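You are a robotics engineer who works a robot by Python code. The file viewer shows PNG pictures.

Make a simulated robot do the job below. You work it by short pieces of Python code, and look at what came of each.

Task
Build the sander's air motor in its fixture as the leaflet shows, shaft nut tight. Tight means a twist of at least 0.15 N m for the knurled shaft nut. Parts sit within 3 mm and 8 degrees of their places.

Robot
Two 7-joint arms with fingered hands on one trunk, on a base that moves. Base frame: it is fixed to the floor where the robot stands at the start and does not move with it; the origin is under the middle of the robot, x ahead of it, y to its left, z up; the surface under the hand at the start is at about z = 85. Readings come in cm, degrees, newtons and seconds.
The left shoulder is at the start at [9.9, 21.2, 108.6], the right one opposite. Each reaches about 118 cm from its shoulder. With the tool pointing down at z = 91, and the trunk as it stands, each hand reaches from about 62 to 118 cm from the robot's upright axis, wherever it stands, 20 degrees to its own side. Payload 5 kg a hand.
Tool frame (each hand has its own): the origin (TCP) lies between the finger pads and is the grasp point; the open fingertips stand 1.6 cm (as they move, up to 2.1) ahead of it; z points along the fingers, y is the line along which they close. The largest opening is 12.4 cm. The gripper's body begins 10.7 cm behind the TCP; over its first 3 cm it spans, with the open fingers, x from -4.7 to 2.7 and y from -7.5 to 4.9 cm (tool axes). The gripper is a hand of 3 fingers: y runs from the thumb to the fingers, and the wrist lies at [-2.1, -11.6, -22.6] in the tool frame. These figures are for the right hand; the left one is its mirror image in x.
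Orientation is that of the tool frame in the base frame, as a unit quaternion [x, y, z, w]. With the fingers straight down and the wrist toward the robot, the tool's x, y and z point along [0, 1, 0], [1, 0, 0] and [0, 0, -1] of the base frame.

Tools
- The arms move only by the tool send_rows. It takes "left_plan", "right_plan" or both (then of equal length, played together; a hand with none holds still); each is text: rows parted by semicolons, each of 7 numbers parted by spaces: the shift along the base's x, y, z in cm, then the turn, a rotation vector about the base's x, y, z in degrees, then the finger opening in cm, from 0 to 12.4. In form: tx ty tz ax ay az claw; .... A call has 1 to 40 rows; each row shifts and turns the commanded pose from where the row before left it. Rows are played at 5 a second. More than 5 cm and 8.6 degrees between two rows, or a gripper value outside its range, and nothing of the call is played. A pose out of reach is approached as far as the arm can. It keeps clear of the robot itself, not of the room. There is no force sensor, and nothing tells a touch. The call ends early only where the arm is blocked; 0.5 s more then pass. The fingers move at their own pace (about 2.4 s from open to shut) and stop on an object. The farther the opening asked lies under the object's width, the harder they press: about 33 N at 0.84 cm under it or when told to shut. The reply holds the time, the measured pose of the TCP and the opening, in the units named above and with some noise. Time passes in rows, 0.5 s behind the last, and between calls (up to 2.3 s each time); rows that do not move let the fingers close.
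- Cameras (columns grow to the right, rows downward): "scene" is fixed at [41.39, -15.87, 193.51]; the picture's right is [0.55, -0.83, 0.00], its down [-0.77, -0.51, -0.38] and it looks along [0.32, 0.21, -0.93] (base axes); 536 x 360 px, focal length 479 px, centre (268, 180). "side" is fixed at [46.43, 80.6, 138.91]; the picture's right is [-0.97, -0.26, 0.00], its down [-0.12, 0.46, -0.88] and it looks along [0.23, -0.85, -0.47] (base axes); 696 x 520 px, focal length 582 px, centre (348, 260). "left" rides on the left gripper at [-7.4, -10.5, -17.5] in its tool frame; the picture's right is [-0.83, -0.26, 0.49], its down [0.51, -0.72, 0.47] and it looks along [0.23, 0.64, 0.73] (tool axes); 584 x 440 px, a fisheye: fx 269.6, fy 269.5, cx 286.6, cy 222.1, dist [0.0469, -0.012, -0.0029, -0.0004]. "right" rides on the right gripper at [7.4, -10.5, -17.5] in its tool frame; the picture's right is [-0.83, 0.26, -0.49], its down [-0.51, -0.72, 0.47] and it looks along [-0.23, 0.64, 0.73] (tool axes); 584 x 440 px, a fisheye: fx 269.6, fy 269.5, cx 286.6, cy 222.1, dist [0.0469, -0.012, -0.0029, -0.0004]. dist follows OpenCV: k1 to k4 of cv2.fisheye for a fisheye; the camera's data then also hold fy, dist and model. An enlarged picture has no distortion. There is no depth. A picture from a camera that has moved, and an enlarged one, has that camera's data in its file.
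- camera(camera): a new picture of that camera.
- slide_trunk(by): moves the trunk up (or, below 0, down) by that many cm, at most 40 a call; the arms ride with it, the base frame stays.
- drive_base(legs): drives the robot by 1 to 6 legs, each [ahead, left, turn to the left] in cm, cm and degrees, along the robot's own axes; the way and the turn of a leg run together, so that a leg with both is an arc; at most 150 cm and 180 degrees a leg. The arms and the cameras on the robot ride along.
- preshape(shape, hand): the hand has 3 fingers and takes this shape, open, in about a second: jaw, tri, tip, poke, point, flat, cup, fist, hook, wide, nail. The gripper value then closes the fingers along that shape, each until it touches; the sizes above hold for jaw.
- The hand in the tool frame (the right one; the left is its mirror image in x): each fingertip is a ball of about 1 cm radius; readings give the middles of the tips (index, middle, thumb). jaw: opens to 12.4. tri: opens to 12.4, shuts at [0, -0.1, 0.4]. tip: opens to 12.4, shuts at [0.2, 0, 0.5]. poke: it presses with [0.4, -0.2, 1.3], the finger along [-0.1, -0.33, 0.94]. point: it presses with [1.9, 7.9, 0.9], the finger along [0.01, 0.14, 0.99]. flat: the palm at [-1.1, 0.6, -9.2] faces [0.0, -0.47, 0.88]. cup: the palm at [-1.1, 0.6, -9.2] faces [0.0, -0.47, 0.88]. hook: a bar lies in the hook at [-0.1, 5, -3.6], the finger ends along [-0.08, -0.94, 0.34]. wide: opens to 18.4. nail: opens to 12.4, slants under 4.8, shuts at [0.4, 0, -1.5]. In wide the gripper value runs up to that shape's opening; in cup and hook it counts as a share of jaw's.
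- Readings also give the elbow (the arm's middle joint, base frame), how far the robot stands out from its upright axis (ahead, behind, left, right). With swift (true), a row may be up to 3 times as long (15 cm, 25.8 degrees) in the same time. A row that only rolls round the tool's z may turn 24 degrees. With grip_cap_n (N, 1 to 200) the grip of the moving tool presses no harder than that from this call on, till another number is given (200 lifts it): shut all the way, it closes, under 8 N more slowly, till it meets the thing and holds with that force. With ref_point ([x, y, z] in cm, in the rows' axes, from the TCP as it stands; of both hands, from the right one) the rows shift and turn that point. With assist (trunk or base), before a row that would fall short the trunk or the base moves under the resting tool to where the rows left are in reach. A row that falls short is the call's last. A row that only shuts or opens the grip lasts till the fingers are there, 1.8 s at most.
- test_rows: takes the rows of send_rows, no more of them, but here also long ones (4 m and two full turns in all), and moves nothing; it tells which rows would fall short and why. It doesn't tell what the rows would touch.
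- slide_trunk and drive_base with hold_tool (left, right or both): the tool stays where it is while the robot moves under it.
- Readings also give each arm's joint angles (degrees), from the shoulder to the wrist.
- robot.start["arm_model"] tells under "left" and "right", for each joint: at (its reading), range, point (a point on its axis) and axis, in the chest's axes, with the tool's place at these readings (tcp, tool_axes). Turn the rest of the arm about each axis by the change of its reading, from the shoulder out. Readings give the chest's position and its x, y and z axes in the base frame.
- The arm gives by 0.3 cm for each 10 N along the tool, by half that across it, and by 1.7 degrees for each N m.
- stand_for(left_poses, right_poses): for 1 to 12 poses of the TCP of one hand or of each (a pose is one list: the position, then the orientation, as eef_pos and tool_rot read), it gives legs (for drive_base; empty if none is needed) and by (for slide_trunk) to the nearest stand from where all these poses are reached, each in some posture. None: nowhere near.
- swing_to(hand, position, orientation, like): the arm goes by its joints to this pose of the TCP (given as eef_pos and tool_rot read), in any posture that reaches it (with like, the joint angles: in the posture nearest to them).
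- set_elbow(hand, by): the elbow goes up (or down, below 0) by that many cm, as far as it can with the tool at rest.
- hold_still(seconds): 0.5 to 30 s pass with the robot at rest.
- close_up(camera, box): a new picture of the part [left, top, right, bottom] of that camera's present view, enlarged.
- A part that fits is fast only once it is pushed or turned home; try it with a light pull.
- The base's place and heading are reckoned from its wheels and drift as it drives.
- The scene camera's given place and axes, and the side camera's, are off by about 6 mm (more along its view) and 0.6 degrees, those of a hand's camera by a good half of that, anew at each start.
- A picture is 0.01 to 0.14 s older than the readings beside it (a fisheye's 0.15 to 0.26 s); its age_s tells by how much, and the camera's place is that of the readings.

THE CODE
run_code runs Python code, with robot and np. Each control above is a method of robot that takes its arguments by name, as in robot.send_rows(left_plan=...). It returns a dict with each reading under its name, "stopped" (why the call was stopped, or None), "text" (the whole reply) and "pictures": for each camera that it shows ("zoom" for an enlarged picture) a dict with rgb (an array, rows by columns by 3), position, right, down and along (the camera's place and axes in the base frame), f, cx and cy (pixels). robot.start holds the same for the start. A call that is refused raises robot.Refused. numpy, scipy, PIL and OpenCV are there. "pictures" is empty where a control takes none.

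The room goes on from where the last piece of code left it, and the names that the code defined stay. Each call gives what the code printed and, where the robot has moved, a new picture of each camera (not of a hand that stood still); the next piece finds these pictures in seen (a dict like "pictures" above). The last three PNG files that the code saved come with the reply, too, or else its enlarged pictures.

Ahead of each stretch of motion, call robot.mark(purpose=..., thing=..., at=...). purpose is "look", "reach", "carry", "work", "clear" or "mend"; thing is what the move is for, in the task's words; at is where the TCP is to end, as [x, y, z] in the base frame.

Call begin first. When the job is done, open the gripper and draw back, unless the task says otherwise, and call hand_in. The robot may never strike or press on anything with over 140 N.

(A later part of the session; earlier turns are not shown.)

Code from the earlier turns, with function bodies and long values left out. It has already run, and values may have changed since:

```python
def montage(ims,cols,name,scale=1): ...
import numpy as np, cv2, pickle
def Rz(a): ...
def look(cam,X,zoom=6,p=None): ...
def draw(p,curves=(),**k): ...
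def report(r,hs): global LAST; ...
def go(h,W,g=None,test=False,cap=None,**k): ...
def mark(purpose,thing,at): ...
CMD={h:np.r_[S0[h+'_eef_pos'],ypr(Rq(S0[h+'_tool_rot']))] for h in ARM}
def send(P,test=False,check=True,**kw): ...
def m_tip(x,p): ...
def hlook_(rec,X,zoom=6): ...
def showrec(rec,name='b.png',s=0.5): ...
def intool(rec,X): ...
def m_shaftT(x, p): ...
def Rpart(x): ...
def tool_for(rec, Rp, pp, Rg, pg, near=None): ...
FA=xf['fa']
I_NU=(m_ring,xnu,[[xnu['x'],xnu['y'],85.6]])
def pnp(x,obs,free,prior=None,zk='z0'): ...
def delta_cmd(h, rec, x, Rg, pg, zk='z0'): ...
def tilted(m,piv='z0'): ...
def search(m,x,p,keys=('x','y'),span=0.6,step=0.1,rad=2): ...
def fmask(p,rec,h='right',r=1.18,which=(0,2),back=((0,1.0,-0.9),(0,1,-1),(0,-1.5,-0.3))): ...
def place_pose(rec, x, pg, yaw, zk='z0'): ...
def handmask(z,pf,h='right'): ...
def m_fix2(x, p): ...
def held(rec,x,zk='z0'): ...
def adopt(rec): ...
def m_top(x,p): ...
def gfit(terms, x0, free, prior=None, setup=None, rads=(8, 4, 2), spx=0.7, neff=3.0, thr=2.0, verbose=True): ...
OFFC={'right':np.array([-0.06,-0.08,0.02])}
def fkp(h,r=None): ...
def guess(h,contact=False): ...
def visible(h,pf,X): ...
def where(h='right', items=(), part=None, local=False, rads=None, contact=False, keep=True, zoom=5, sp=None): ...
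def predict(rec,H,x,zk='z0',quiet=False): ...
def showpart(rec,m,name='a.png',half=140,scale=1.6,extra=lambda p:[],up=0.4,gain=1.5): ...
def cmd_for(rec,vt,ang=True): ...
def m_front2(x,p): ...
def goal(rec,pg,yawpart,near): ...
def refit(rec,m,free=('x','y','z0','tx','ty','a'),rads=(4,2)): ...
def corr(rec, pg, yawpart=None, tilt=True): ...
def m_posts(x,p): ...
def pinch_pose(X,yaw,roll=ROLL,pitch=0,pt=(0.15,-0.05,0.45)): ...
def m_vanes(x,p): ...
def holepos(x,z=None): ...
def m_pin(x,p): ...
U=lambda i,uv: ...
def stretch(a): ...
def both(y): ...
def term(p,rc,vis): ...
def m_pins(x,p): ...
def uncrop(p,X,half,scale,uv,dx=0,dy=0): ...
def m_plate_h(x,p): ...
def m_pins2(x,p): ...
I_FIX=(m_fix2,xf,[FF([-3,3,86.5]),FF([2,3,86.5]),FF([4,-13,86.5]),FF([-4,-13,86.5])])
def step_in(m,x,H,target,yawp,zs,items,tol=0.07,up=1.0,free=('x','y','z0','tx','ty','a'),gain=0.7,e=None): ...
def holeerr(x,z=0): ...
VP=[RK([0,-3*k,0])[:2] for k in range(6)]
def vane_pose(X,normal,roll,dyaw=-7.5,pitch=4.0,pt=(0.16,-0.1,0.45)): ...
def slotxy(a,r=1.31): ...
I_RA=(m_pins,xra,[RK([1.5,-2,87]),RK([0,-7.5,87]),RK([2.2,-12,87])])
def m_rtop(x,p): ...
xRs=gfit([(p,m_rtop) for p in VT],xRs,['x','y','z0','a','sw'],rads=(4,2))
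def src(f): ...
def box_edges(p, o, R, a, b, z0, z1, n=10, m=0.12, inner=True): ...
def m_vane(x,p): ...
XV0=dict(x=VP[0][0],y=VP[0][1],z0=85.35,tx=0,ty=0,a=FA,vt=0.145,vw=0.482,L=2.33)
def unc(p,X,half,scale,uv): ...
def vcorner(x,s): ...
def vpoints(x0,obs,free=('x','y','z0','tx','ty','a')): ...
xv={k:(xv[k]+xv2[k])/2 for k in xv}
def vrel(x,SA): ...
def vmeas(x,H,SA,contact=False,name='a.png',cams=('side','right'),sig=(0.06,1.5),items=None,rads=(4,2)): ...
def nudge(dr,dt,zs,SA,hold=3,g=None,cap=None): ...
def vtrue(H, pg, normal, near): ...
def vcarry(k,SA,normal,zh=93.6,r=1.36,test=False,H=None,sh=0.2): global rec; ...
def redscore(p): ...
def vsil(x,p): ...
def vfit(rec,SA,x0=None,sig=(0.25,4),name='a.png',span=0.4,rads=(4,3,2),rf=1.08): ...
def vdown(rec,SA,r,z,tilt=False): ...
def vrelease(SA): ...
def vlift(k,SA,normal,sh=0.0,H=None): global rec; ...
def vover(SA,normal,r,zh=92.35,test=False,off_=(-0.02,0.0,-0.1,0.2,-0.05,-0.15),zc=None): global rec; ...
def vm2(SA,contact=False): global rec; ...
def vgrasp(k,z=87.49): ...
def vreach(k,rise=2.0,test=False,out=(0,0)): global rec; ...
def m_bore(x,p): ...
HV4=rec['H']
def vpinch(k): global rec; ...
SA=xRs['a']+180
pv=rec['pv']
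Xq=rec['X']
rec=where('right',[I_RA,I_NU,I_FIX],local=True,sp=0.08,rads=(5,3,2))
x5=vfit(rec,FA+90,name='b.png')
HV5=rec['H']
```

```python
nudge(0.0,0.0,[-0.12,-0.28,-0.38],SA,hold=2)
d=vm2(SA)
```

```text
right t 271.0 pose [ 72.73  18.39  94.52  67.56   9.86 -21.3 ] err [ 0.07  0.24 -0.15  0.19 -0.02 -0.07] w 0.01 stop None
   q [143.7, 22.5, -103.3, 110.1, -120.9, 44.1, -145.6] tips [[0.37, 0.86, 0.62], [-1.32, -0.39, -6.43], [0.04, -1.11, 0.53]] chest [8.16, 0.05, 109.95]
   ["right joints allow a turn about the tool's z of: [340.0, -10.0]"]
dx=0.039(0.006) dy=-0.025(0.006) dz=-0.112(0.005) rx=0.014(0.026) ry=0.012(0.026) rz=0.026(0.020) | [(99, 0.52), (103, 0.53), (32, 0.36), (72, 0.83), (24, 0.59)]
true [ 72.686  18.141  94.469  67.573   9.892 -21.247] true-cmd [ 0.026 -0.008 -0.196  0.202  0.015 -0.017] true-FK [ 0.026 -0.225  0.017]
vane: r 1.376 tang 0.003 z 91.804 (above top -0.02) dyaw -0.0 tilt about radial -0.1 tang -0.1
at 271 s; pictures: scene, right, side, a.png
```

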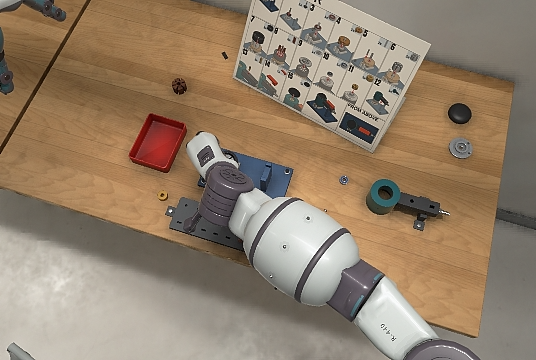

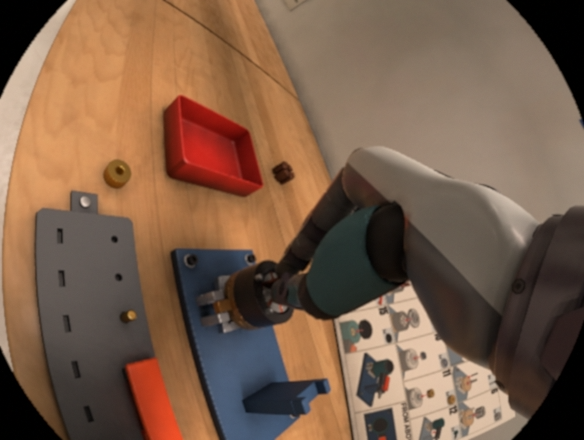

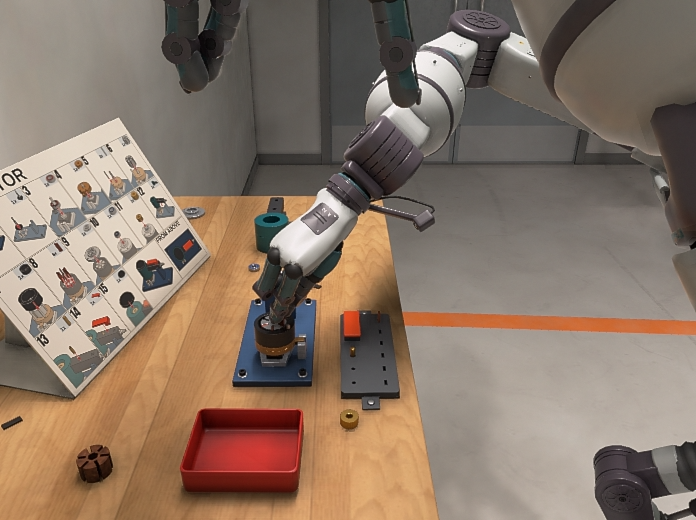

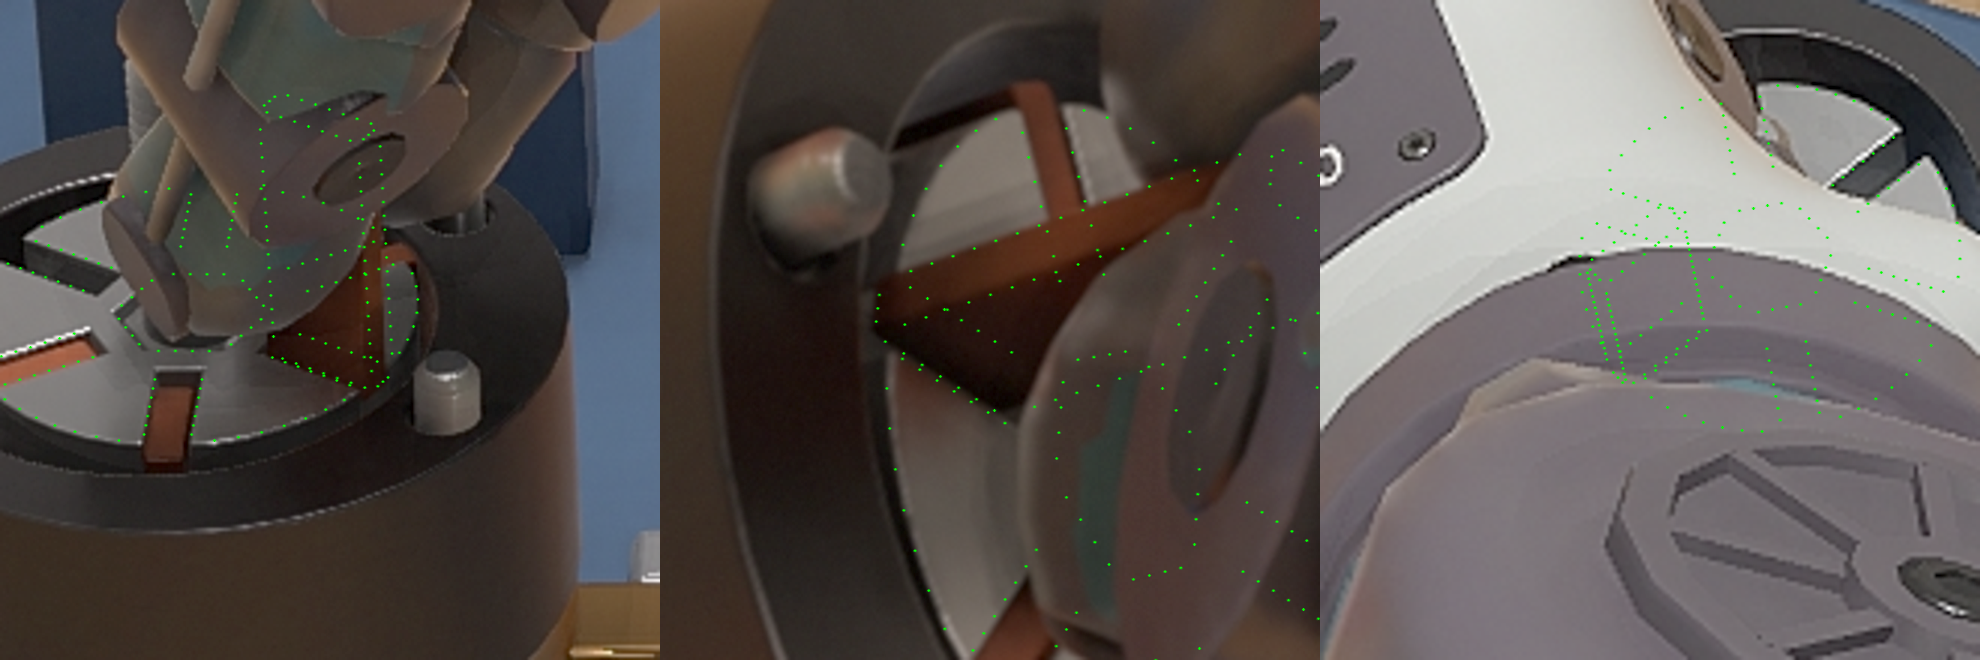

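```python
nudge(0.0,0.0,[-0.1,-0.22,-0.35,-0.45],SA,hold=2)
d=vm2(SA,True)
```

```text
right t 272.3 pose [ 72.72  18.26  94.05  67.56   9.74 -21.3 ] err [ 0.06  0.11 -0.17  0.19 -0.14 -0.07] w 0.01 stop None
   q [143.4, 22.5, -103.4, 110.2, -121.4, 44.1, -145.4] tips [[0.37, 0.86, 0.62], [-1.32, -0.39, -6.43], [0.04, -1.11, 0.53]] chest [8.17, 0.05, 109.95]
   ["right joints allow a turn about the tool's z of: [340.0, -10.0]"]
dx=0.006(0.006) dy=0.016(0.006) dz=0.026(0.006) rx=0.033(0.026) ry=0.053(0.027) rz=-0.002(0.021) | [(100, 0.52), (101, 0.45), (32, 0.22), (71, 0.81), (13, 0.44)]
true [ 72.667  18.141  94.121  67.593   9.878 -21.278] true-cmd [ 0.007 -0.008 -0.095  0.223  0.    -0.048] true-FK [ 0.033 -0.21   0.043]
vane: r 1.392 tang 0.008 z 91.455 (above top -0.36) dyaw -0.0 tilt about radial -0.0 tang -0.0
at 272 s; pictures: scene, right, side, a.png
```

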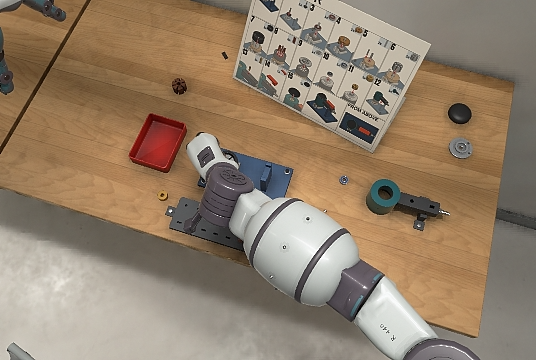

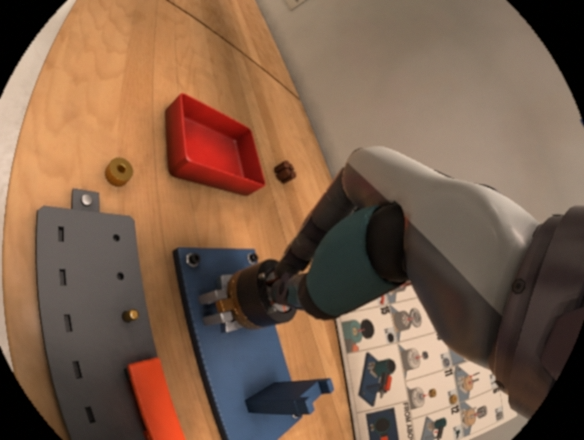

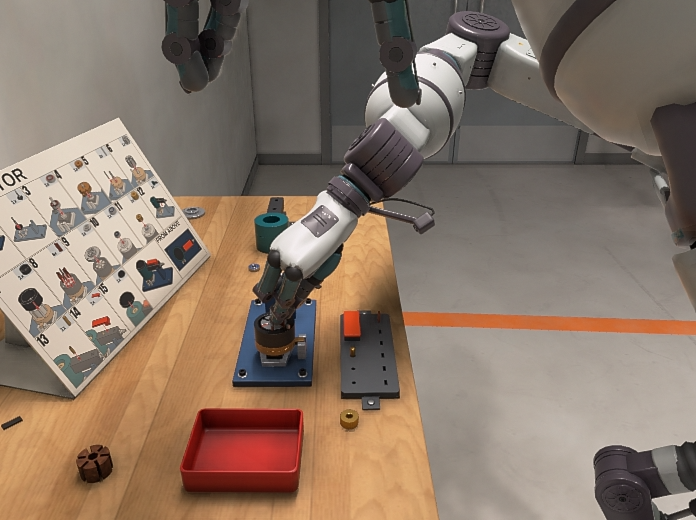

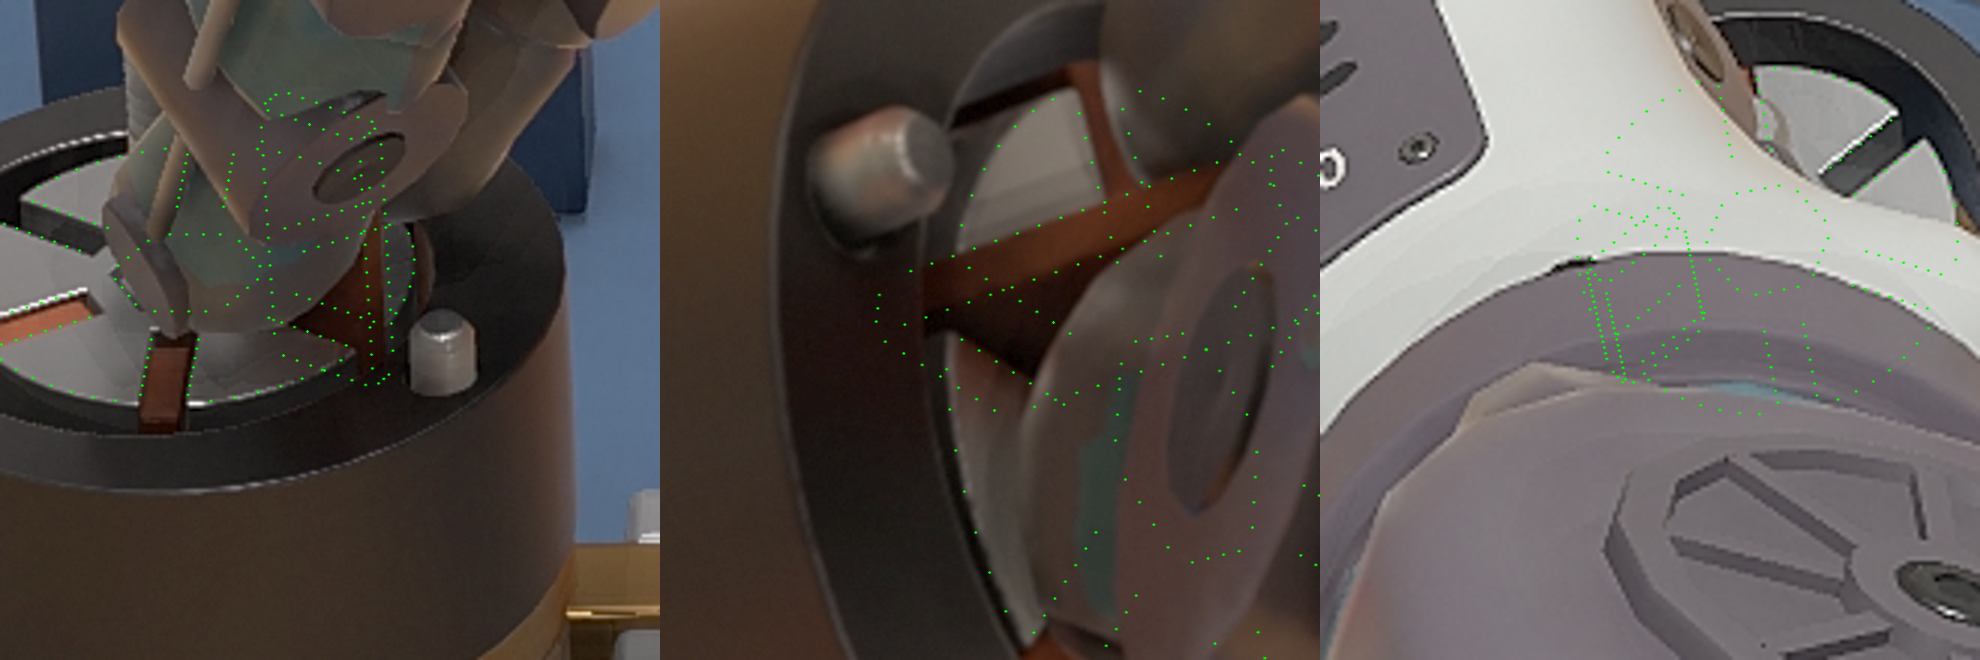

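```python
nudge(0.0,0.0,[-0.1],SA,hold=1)
vrelease(SA)
```

```text
right t 272.8 pose [ 72.69  18.19  93.99  67.58   9.97 -21.28] err [ 0.03  0.04 -0.13  0.21  0.09 -0.05] w 0.01 stop None
   q [143.3, 22.5, -103.4, 110.2, -121.6, 44.1, -145.3] tips [[0.37, 0.86, 0.62], [-1.32, -0.39, -6.43], [0.04, -1.11, 0.53]] chest [8.17, 0.05, 109.95]
   ["right joints allow a turn about the tool's z of: [340.0, -10.0]"]
right t 275.1 pose [ 72.72  18.37  94.13  67.58   9.97 -21.28] err [ 0.06  0.22 -0.19  0.21  0.09 -0.05] w 1.19 stop None
   q [143.4, 22.5, -103.3, 110.2, -121.3, 44.2, -145.5] tips [[0.31, 1.48, 0.54], [-1.34, -0.43, -5.68], [-0.05, -1.63, 0.38]] chest [8.17, 0.05, 109.95]
   ["right joints allow a turn about the tool's z of: [340.0, -10.0]"]
at 275 s; pictures: scene, right, side, a.png
```

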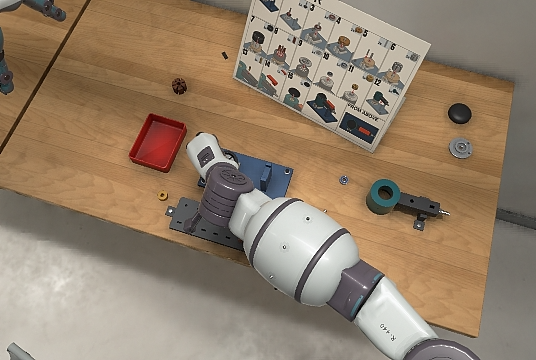

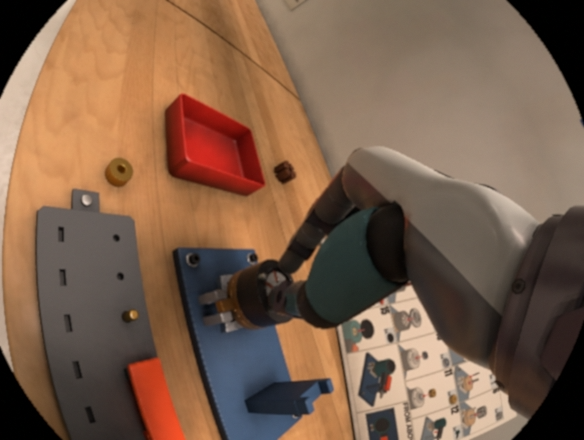

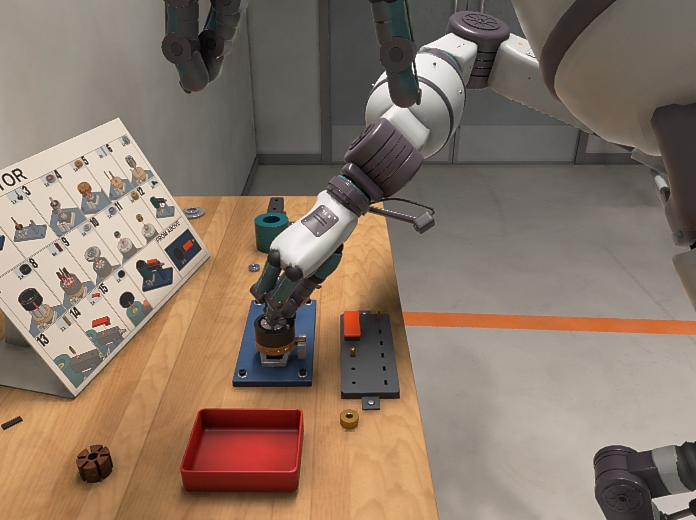

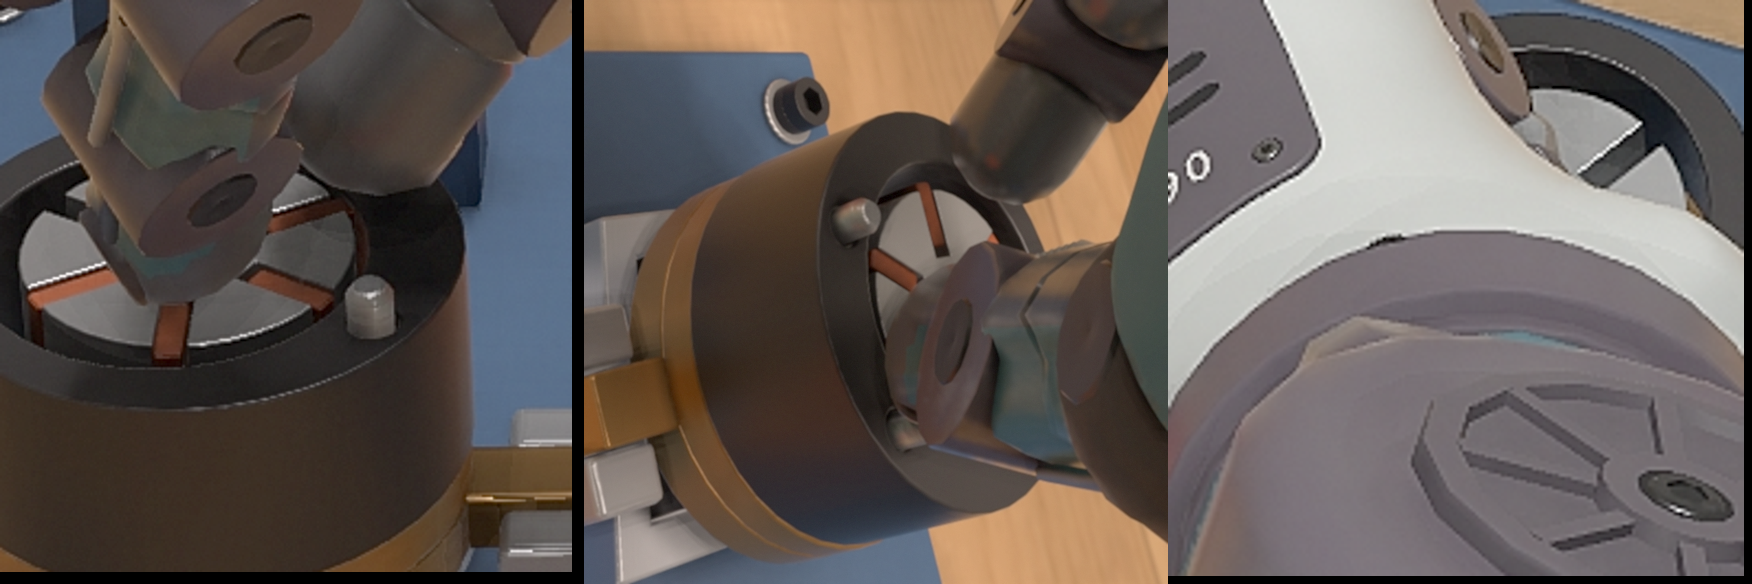

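```python
def vreach(k,rise=2.0,test=False,out=(0,0)):
    global rec
    vt=vgrasp(k,87.8); o=np.array([0.14,-0.04,-0.13,0.12,0,0]); c=vt-o; c0=CMD['right'].copy()
    w1=c0+[out[0],out[1],rise,0,0,0]; w2=c+[0,0,4.5,0,0,0]; wm=w1+0.3*(w2-w1); wm[2]=w1[2]
    if test: return go('right',[w1,wm,w2,c],g=1.2,v=3.0,rc=[1.2,3,3.0],test=True)
    mark('reach','vane',vgrasp(k)); go('right',[w1,wm,w2,c],g=1.2,v=3.0,rc=[1.2,3,3.0],hold=4)
    OFFC['right']=o[:3].copy()
    rec=where('right',[I_RA,I_NU,I_FIX],local=True,sp=0.12,rads=(12,6,3,2))
    T=np.array(LAST['right_fingertips'])[[0,2]]@rec['RT'].T+rec['p']; print((T-np.r_[VP[k],0])@Rz(FA))
    X=[*VP[k],87.3]; pa=look('side',X,6); pb=hlook_(rec,X); xk=dict(XV0,x=VP[k][0],y=VP[k][1],lo=1.0)
    montage([draw(p,m_vane(xk,p),X=X,half=200,scale=1.6,gain=1.4) for p in (pa,pb)],2,'a.png')
vreach(5,rise=2.2,out=(-0.3,0.05))
```

```text
right t 278.6 pose [ 61.17   5.47  88.25   8.81   3.67 -21.96] err [-0.06  0.24 -0.16  0.35 -0.33  0.04] w 1.19 stop None
   q [146.3, 16.5, -107.0, 125.3, -118.4, 95.8, -86.5] tips [[0.31, 1.48, 0.54], [-1.34, -0.43, -5.68], [-0.05, -1.63, 0.38]] chest [8.35, 0.14, 109.66]
   ["right joints allow a turn about the tool's z of: [280.0, -70.0]"]
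dx=-0.049(0.010) dy=0.053(0.005) dz=-0.045(0.011) rx=0.013(0.027) ry=-0.055(0.022) rz=-0.004(0.024) | [(8, 0.08), (12, 0.52), (66, 0.73), (61, 0.51), (59, 0.57), (21, 0.11)]
true [ 61.321   5.33   88.257   8.943   3.59  -21.928] true-cmd [ 0.089  0.104 -0.156  0.48  -0.41   0.072] true-FK [-0.014 -0.293 -0.03 ]
[[ 1.604  0.01  87.734]
 [-1.527  0.126 87.821]]
at 279 s; pictures: scene, right, side, a.png
```

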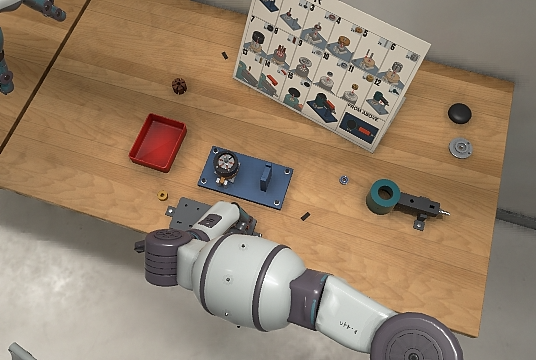

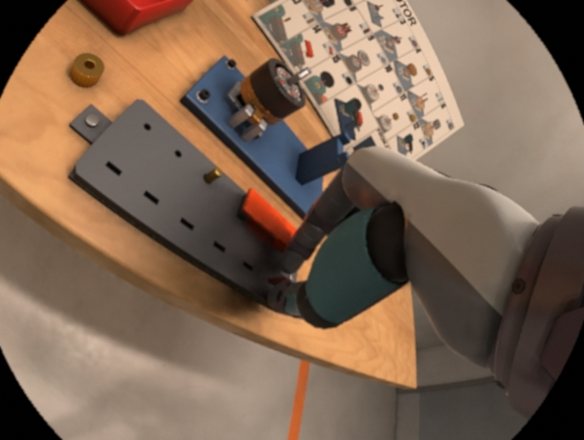

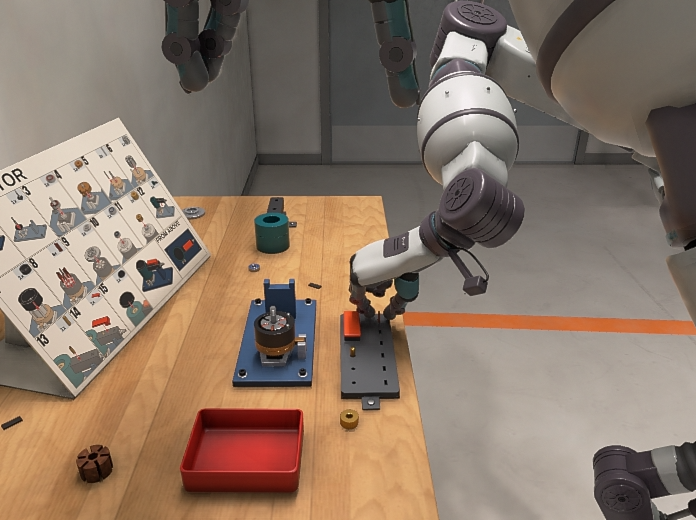

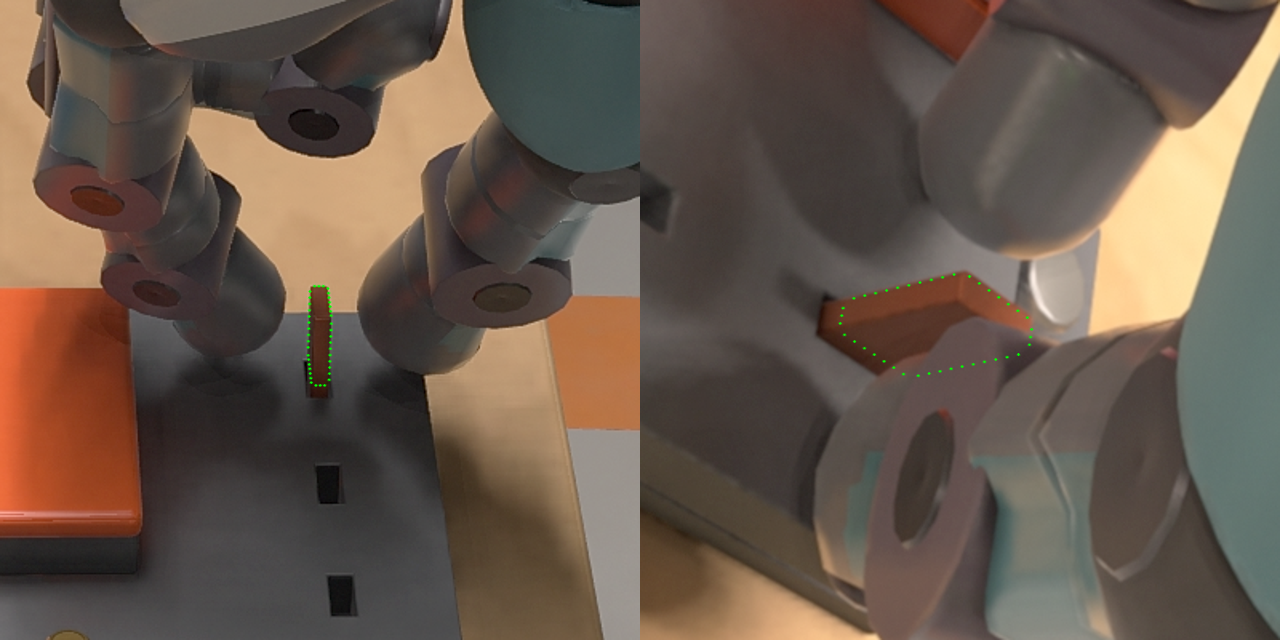

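```python
vpinch(5)
```

```text
right t 280.1 pose [ 61.28   5.36  88.01   8.81   3.67 -21.96] err [ 0.02  0.21 -0.13  0.35 -0.33  0.04] w 0.0 stop None
   q [146.1, 16.6, -107.2, 125.5, -118.7, 95.8, -86.3] tips [[0.23, 0.97, 0.56], [-1.3, -0.36, -6.29], [0.03, -1.03, 0.3]] chest [8.35, 0.14, 109.66]
   ["right joints allow a turn about the tool's z of: [280.0, -70.0]"]
dx=-0.017(0.009) dy=-0.028(0.005) dz=-0.004(0.010) rx=-0.041(0.025) ry=0.023(0.021) rz=-0.021(0.023) | [(8, 0.13), (12, 0.16), (68, 0.69), (63, 0.41), (60, 0.33), (20, 0.54)]
true [ 61.246   5.166  87.979   8.873   3.659 -21.927] true-cmd [-0.012  0.011 -0.16   0.409 -0.341  0.073] true-FK [-0.031 -0.321 -0.034]
[[ 0.97  -0.146 87.437]
 [-1.041  0.019 87.625]]
at 280 s; pictures: scene, right, side, a.png
```

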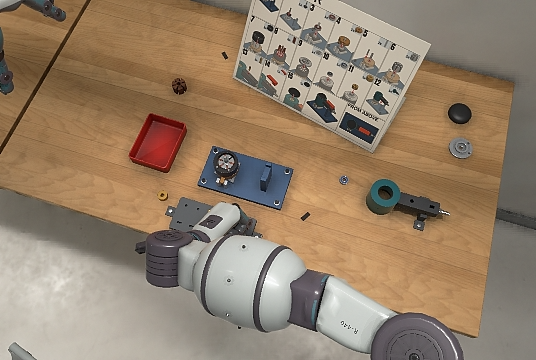

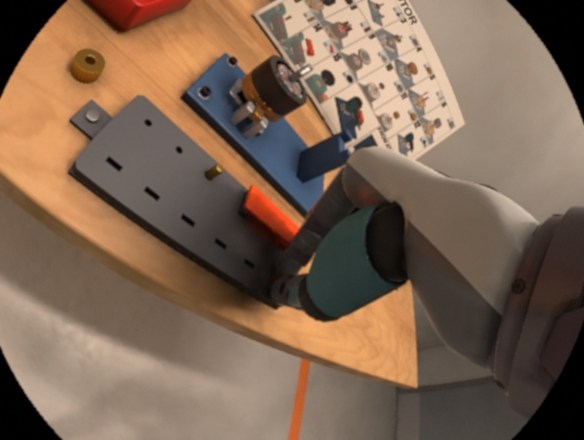

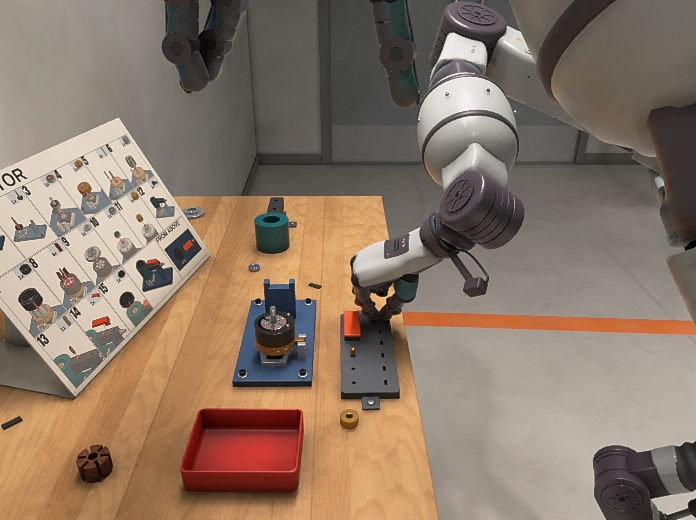

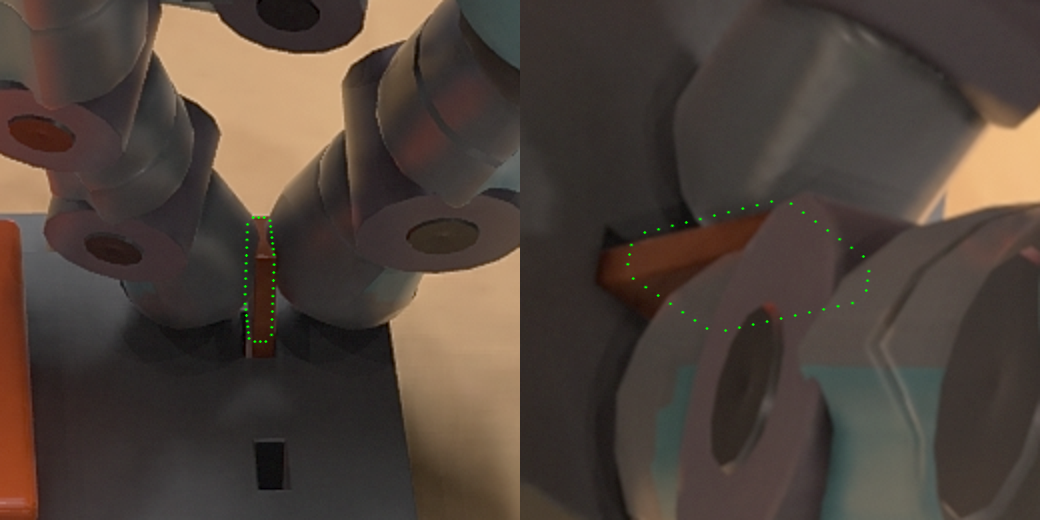

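```python
SA=xRs['a']+360
vlift(5,SA,SA-270,H=HV5)
x6=vfit(rec,FA+90,name='b.png')
montage([draw(p,m_vane(x6,p),X=rec['X'],half=100,scale=3.5,gain=1.4) for p in rec['pv']],2,'a.png')
vover(SA,SA-270,1.45,zh=92.25,zc=95.2,test=True)
```

```text
right t 282.6 pose [ 61.24   5.37  91.72   8.81   3.67 -21.96] err [-0.02  0.22 -0.12  0.35 -0.33  0.04] w 0.13 stop None
   q [148.0, 17.4, -105.2, 125.1, -115.9, 96.0, -88.4] tips [[0.33, 0.92, 0.48], [-1.34, -0.35, -6.51], [0.03, -1.03, 0.3]] chest [8.16, -0.03, 110.24]
   ["right joints allow a turn about the tool's z of: [280.0, -70.0]"]
dx=0.020(0.008) dy=-0.031(0.005) dz=0.004(0.008) rx=-0.117(0.022) ry=0.024(0.023) rz=0.054(0.020) | [(8, 0.24), (30, 0.78), (69, 0.96), (60, 0.4), (55, 0.36), (43, 0.15), (29, 0.47)]
true [ 61.348   5.101  91.658   8.854   3.621 -21.992] true-cmd [ 0.09  -0.054 -0.181  0.39  -0.379  0.008] true-FK [ 0.015 -0.162  0.012]
held part at [60.988  5.007 89.018] tilt -1.60 6.04 yaw 16.39
search (np.float64(0.2499999999999999), np.float64(-0.07999999999999996)) 3103
x=61.247(0.011) y=5.121(0.017) z0=89.093(0.011) tx=-0.206(1.097) ty=1.589(0.875) a=17.751(0.725) | [(37, 0.18), (28, 0.21)]
in hand [ 0.99  -0.258  2.355]
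vane: r -8.574 tang 15.733 z 89.093 (above top -2.73) dyaw 1.7 tilt about radial 1.6 tang -0.2
15 rows: ok
at 283 s; pictures: scene, right, side, a.png
```

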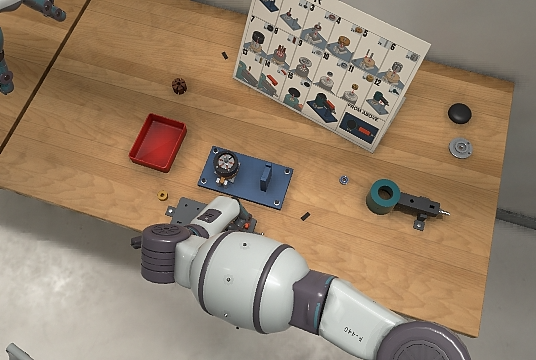

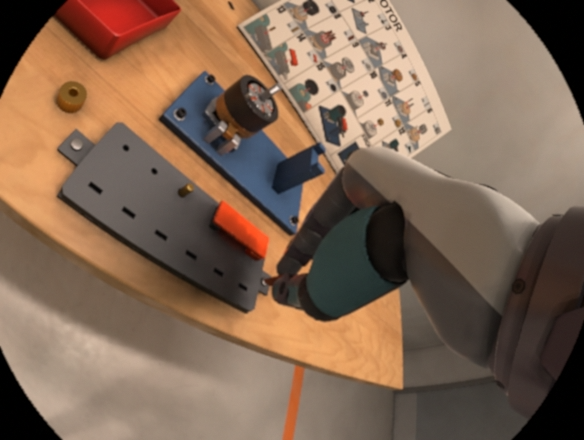

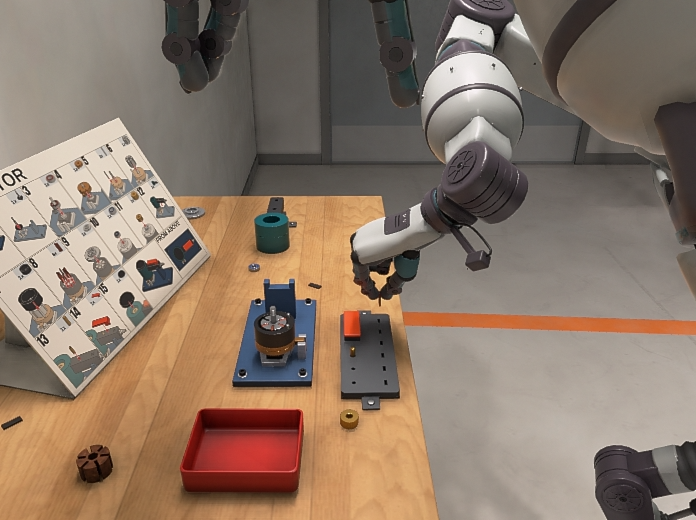

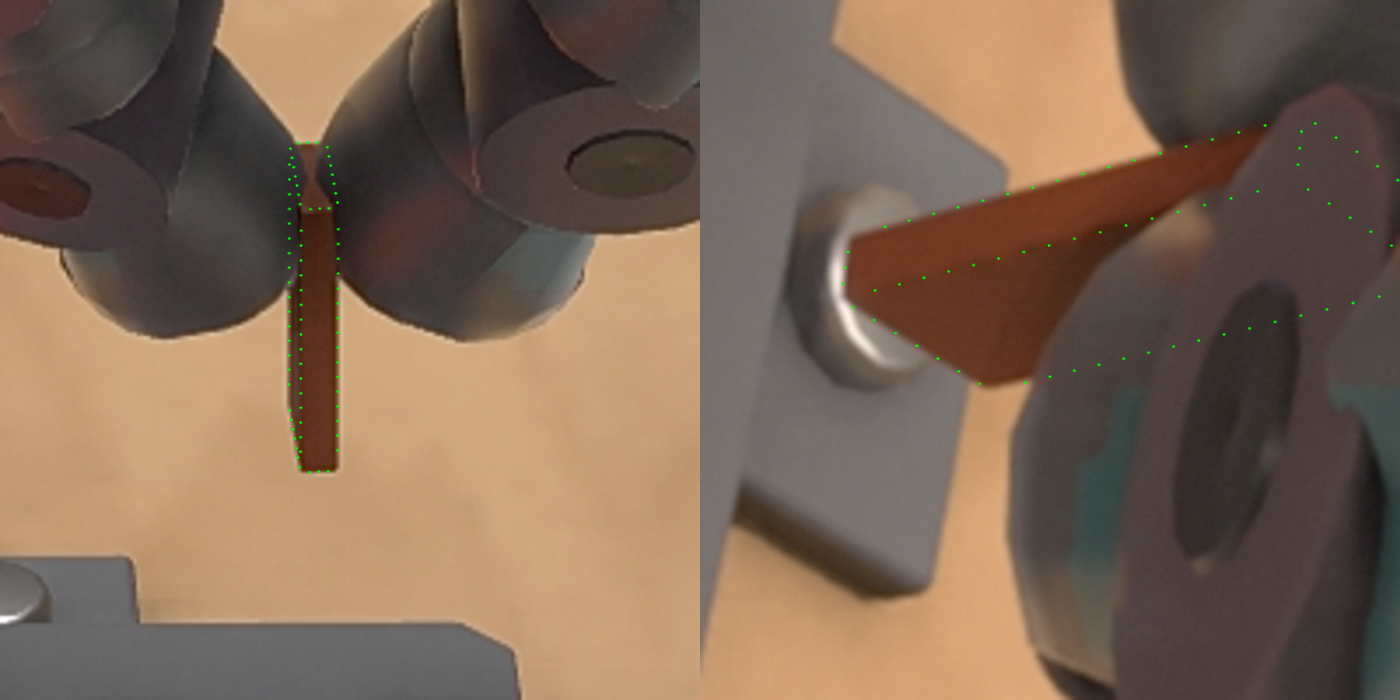

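```python
vover(SA,SA-270,1.45,zh=92.25,zc=95.2,off_=(0.02,0.0,-0.13,0.25,-0.04,-0.1))
```

```text
right t 286.6 pose [ 75.4   17.58  94.75  66.11   4.99 -22.21] err [-0.01  0.22 -0.2   0.02 -0.27 -0.27] w 0.13 stop None
   q [142.0, 20.8, -101.1, 105.0, -115.2, 49.0, -153.6] tips [[0.33, 0.92, 0.48], [-1.34, -0.35, -6.51], [0.03, -1.03, 0.3]] chest [8.18, -0.03, 110.26]
   ["right joints allow a turn about the tool's z of: [340.0, -10.0]"]
dx=-0.111(0.007) dy=0.065(0.004) dz=-0.003(0.006) rx=0.098(0.026) ry=-0.116(0.035) rz=-0.129(0.023) | [(69, 0.59), (79, 0.49), (30, 0.56), (72, 0.99), (130, 0.46)]
true [ 75.301  17.431  94.754  66.074   5.106 -22.186] true-cmd [-0.111  0.073 -0.193 -0.017 -0.156 -0.253] true-FK [-0.066 -0.111  0.099]
held part at [75.264 17.415 92.187] tilt -0.17 -0.09 yaw 74.95
vane: r 1.310 tang 0.031 z 92.187 (above top 0.37) dyaw -0.3 tilt about radial -0.1 tang -0.1
at 287 s; pictures: scene, right, side, a.png
```

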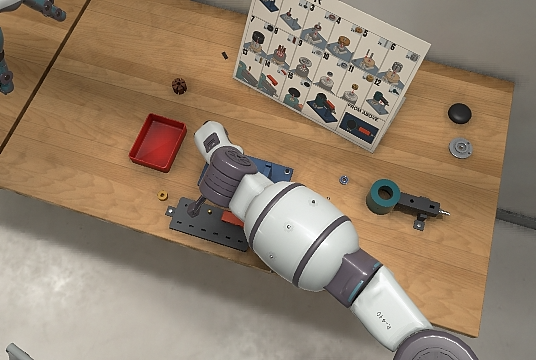

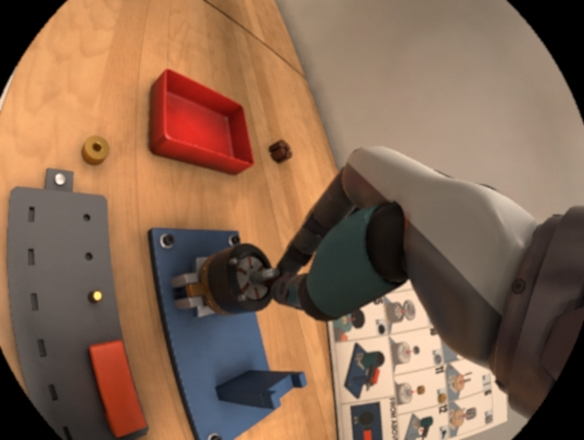

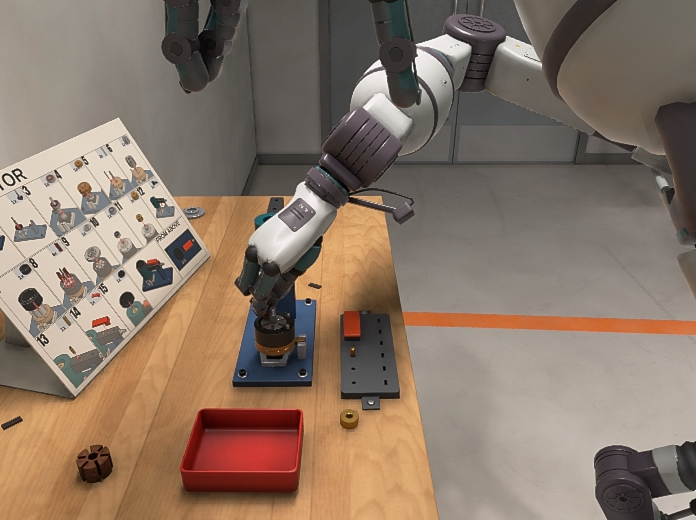

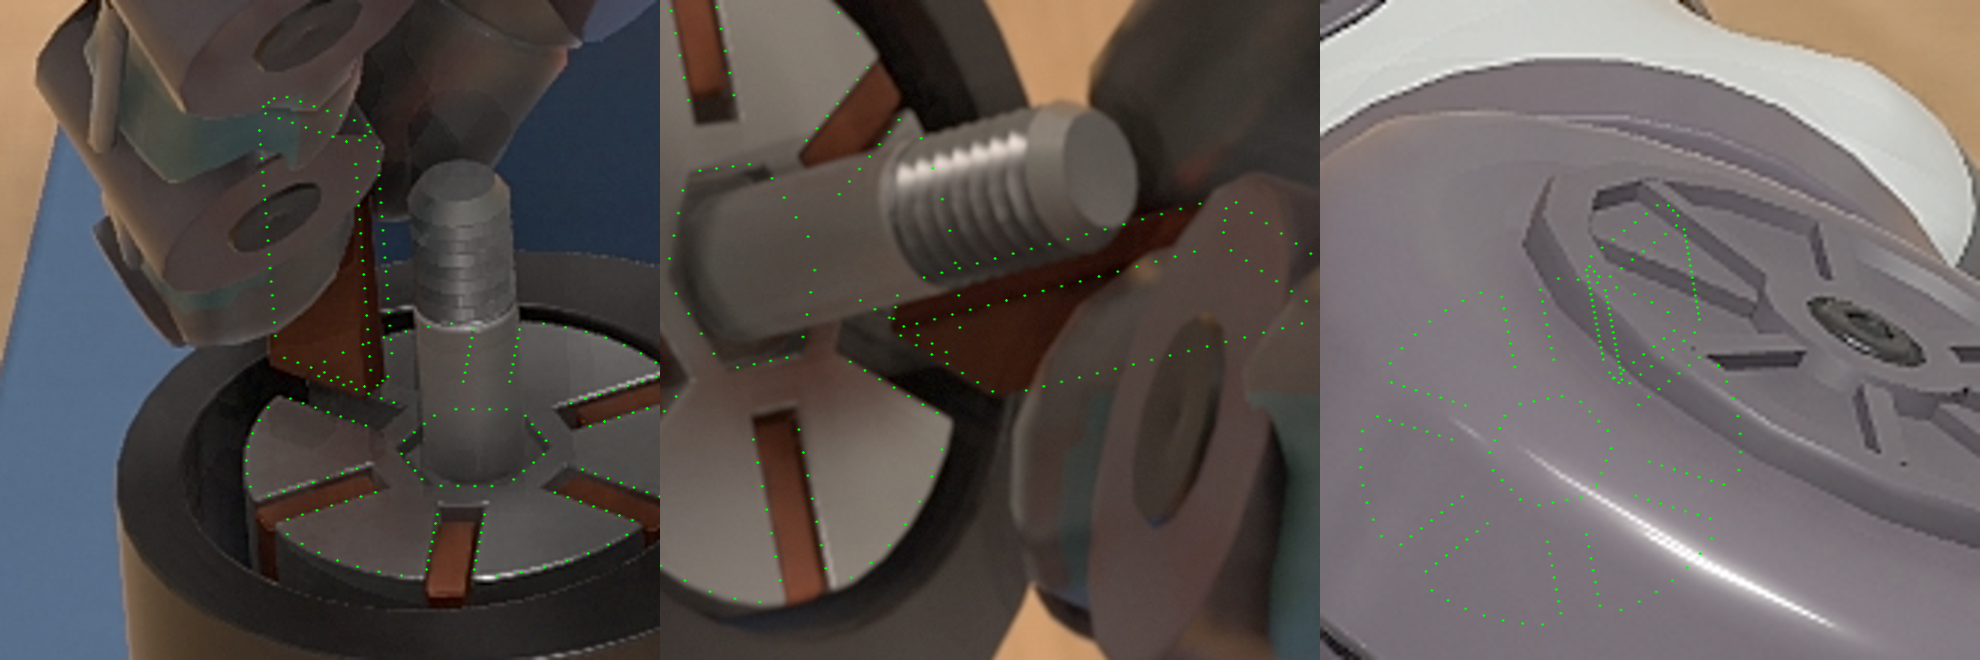

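```python
nudge(0.06,-0.01,[-0.1,-0.22,-0.29],SA,hold=2)
d=vm2(SA)
```

```text
right t 287.7 pose [ 75.48  17.57  94.52  66.11   4.99 -22.21] err [ 0.01  0.24 -0.14  0.02 -0.27 -0.27] w 0.13 stop None
   q [141.8, 20.8, -101.2, 104.9, -115.4, 48.9, -153.6] tips [[0.33, 0.92, 0.48], [-1.34, -0.35, -6.51], [0.03, -1.03, 0.3]] chest [8.17, -0.03, 110.26]
   ["right joints allow a turn about the tool's z of: [340.0, -10.0]"]
dx=0.014(0.006) dy=-0.047(0.004) dz=0.057(0.005) rx=0.018(0.021) ry=0.010(0.026) rz=0.026(0.019) | [(82, 0.54), (79, 0.41), (27, 0.14), (74, 1.05), (132, 0.46)]
true [ 75.389  17.352  94.534  66.019   5.133 -22.225] true-cmd [-0.079  0.02  -0.123 -0.072 -0.13  -0.292] true-FK [-0.078 -0.147  0.136]
vane: r 1.417 tang -0.022 z 91.967 (above top 0.15) dyaw -0.3 tilt about radial -0.1 tang -0.2
at 288 s; pictures: scene, side, a.png
```

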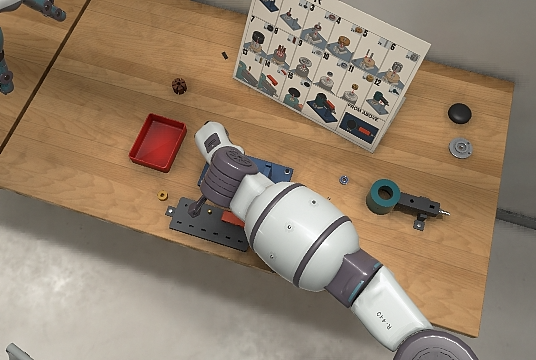

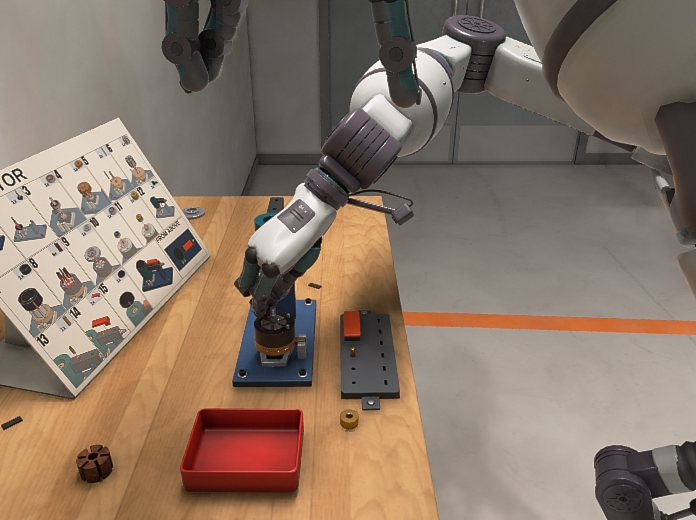

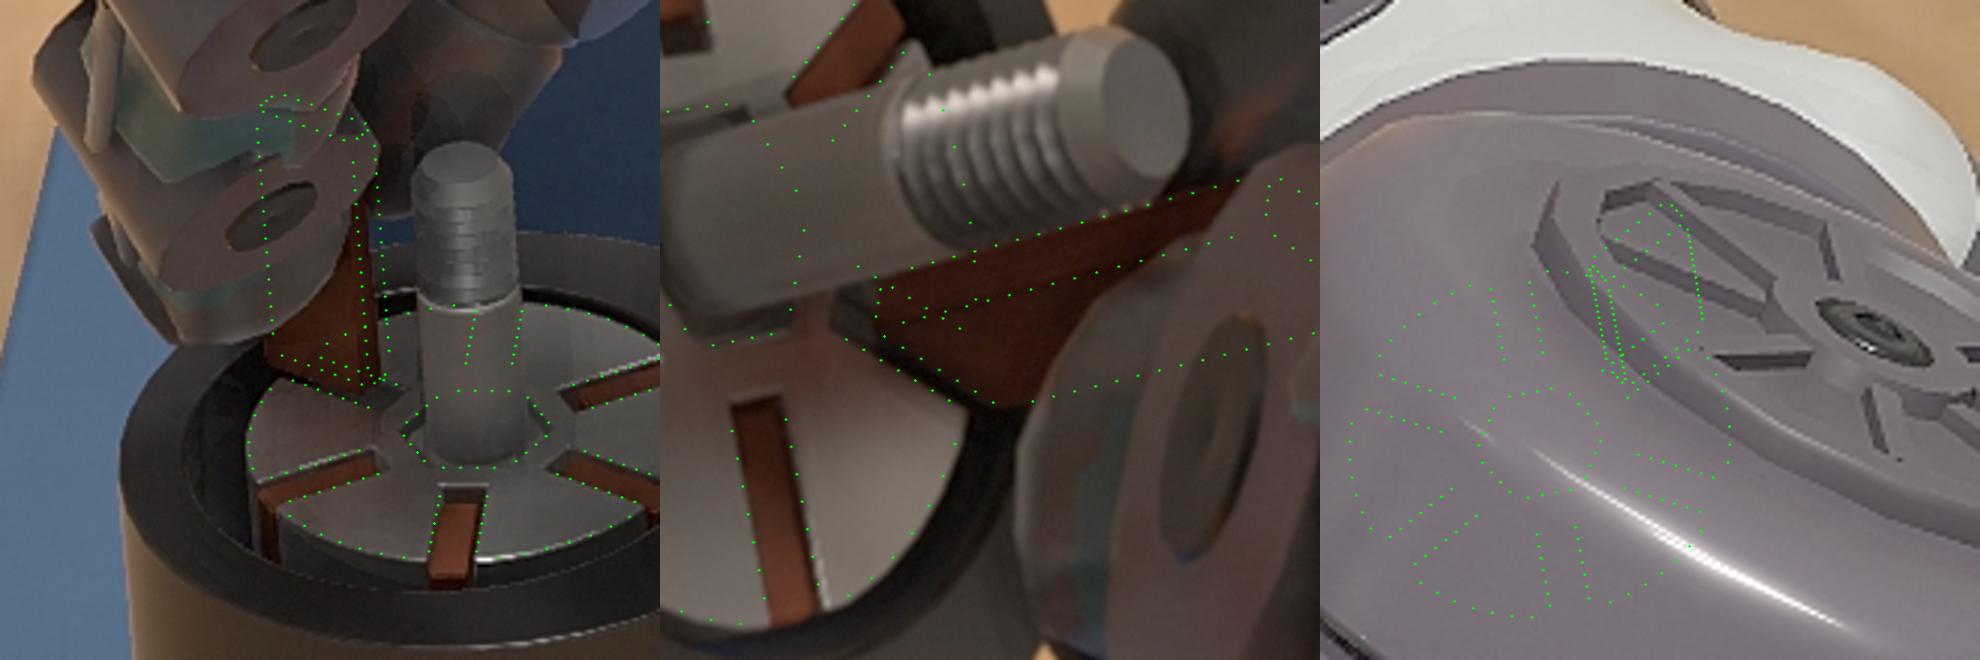

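```python
nudge(0.0,0.0,[-0.1,-0.22,-0.34],SA,hold=2)
d=vm2(SA,True)
```

```text
right t 288.8 pose [ 75.56  17.58  94.2   66.11   4.99 -22.21] err [ 0.09  0.25 -0.12  0.02 -0.27 -0.27] w 0.13 stop None
   q [141.5, 20.8, -101.3, 104.9, -115.8, 48.8, -153.5] tips [[0.33, 0.92, 0.48], [-1.34, -0.35, -6.51], [0.03, -1.03, 0.3]] chest [8.17, -0.03, 110.26]
   ["right joints allow a turn about the tool's z of: [340.0, -10.0]"]
dx=0.030(0.006) dy=0.014(0.004) dz=0.001(0.005) rx=-0.019(0.021) ry=-0.040(0.025) rz=0.004(0.019) | [(80, 0.33), (75, 0.35), (24, 0.3), (73, 0.98), (126, 0.45)]
true [ 75.463  17.352  94.17   66.052   5.121 -22.179] true-cmd [-0.005  0.019 -0.147 -0.039 -0.142 -0.245] true-FK [-0.048 -0.133  0.137]
vane: r 1.486 tang -0.003 z 91.603 (above top -0.22) dyaw -0.3 tilt about radial -0.1 tang -0.1
at 289 s; pictures: scene, right, side, a.png
```

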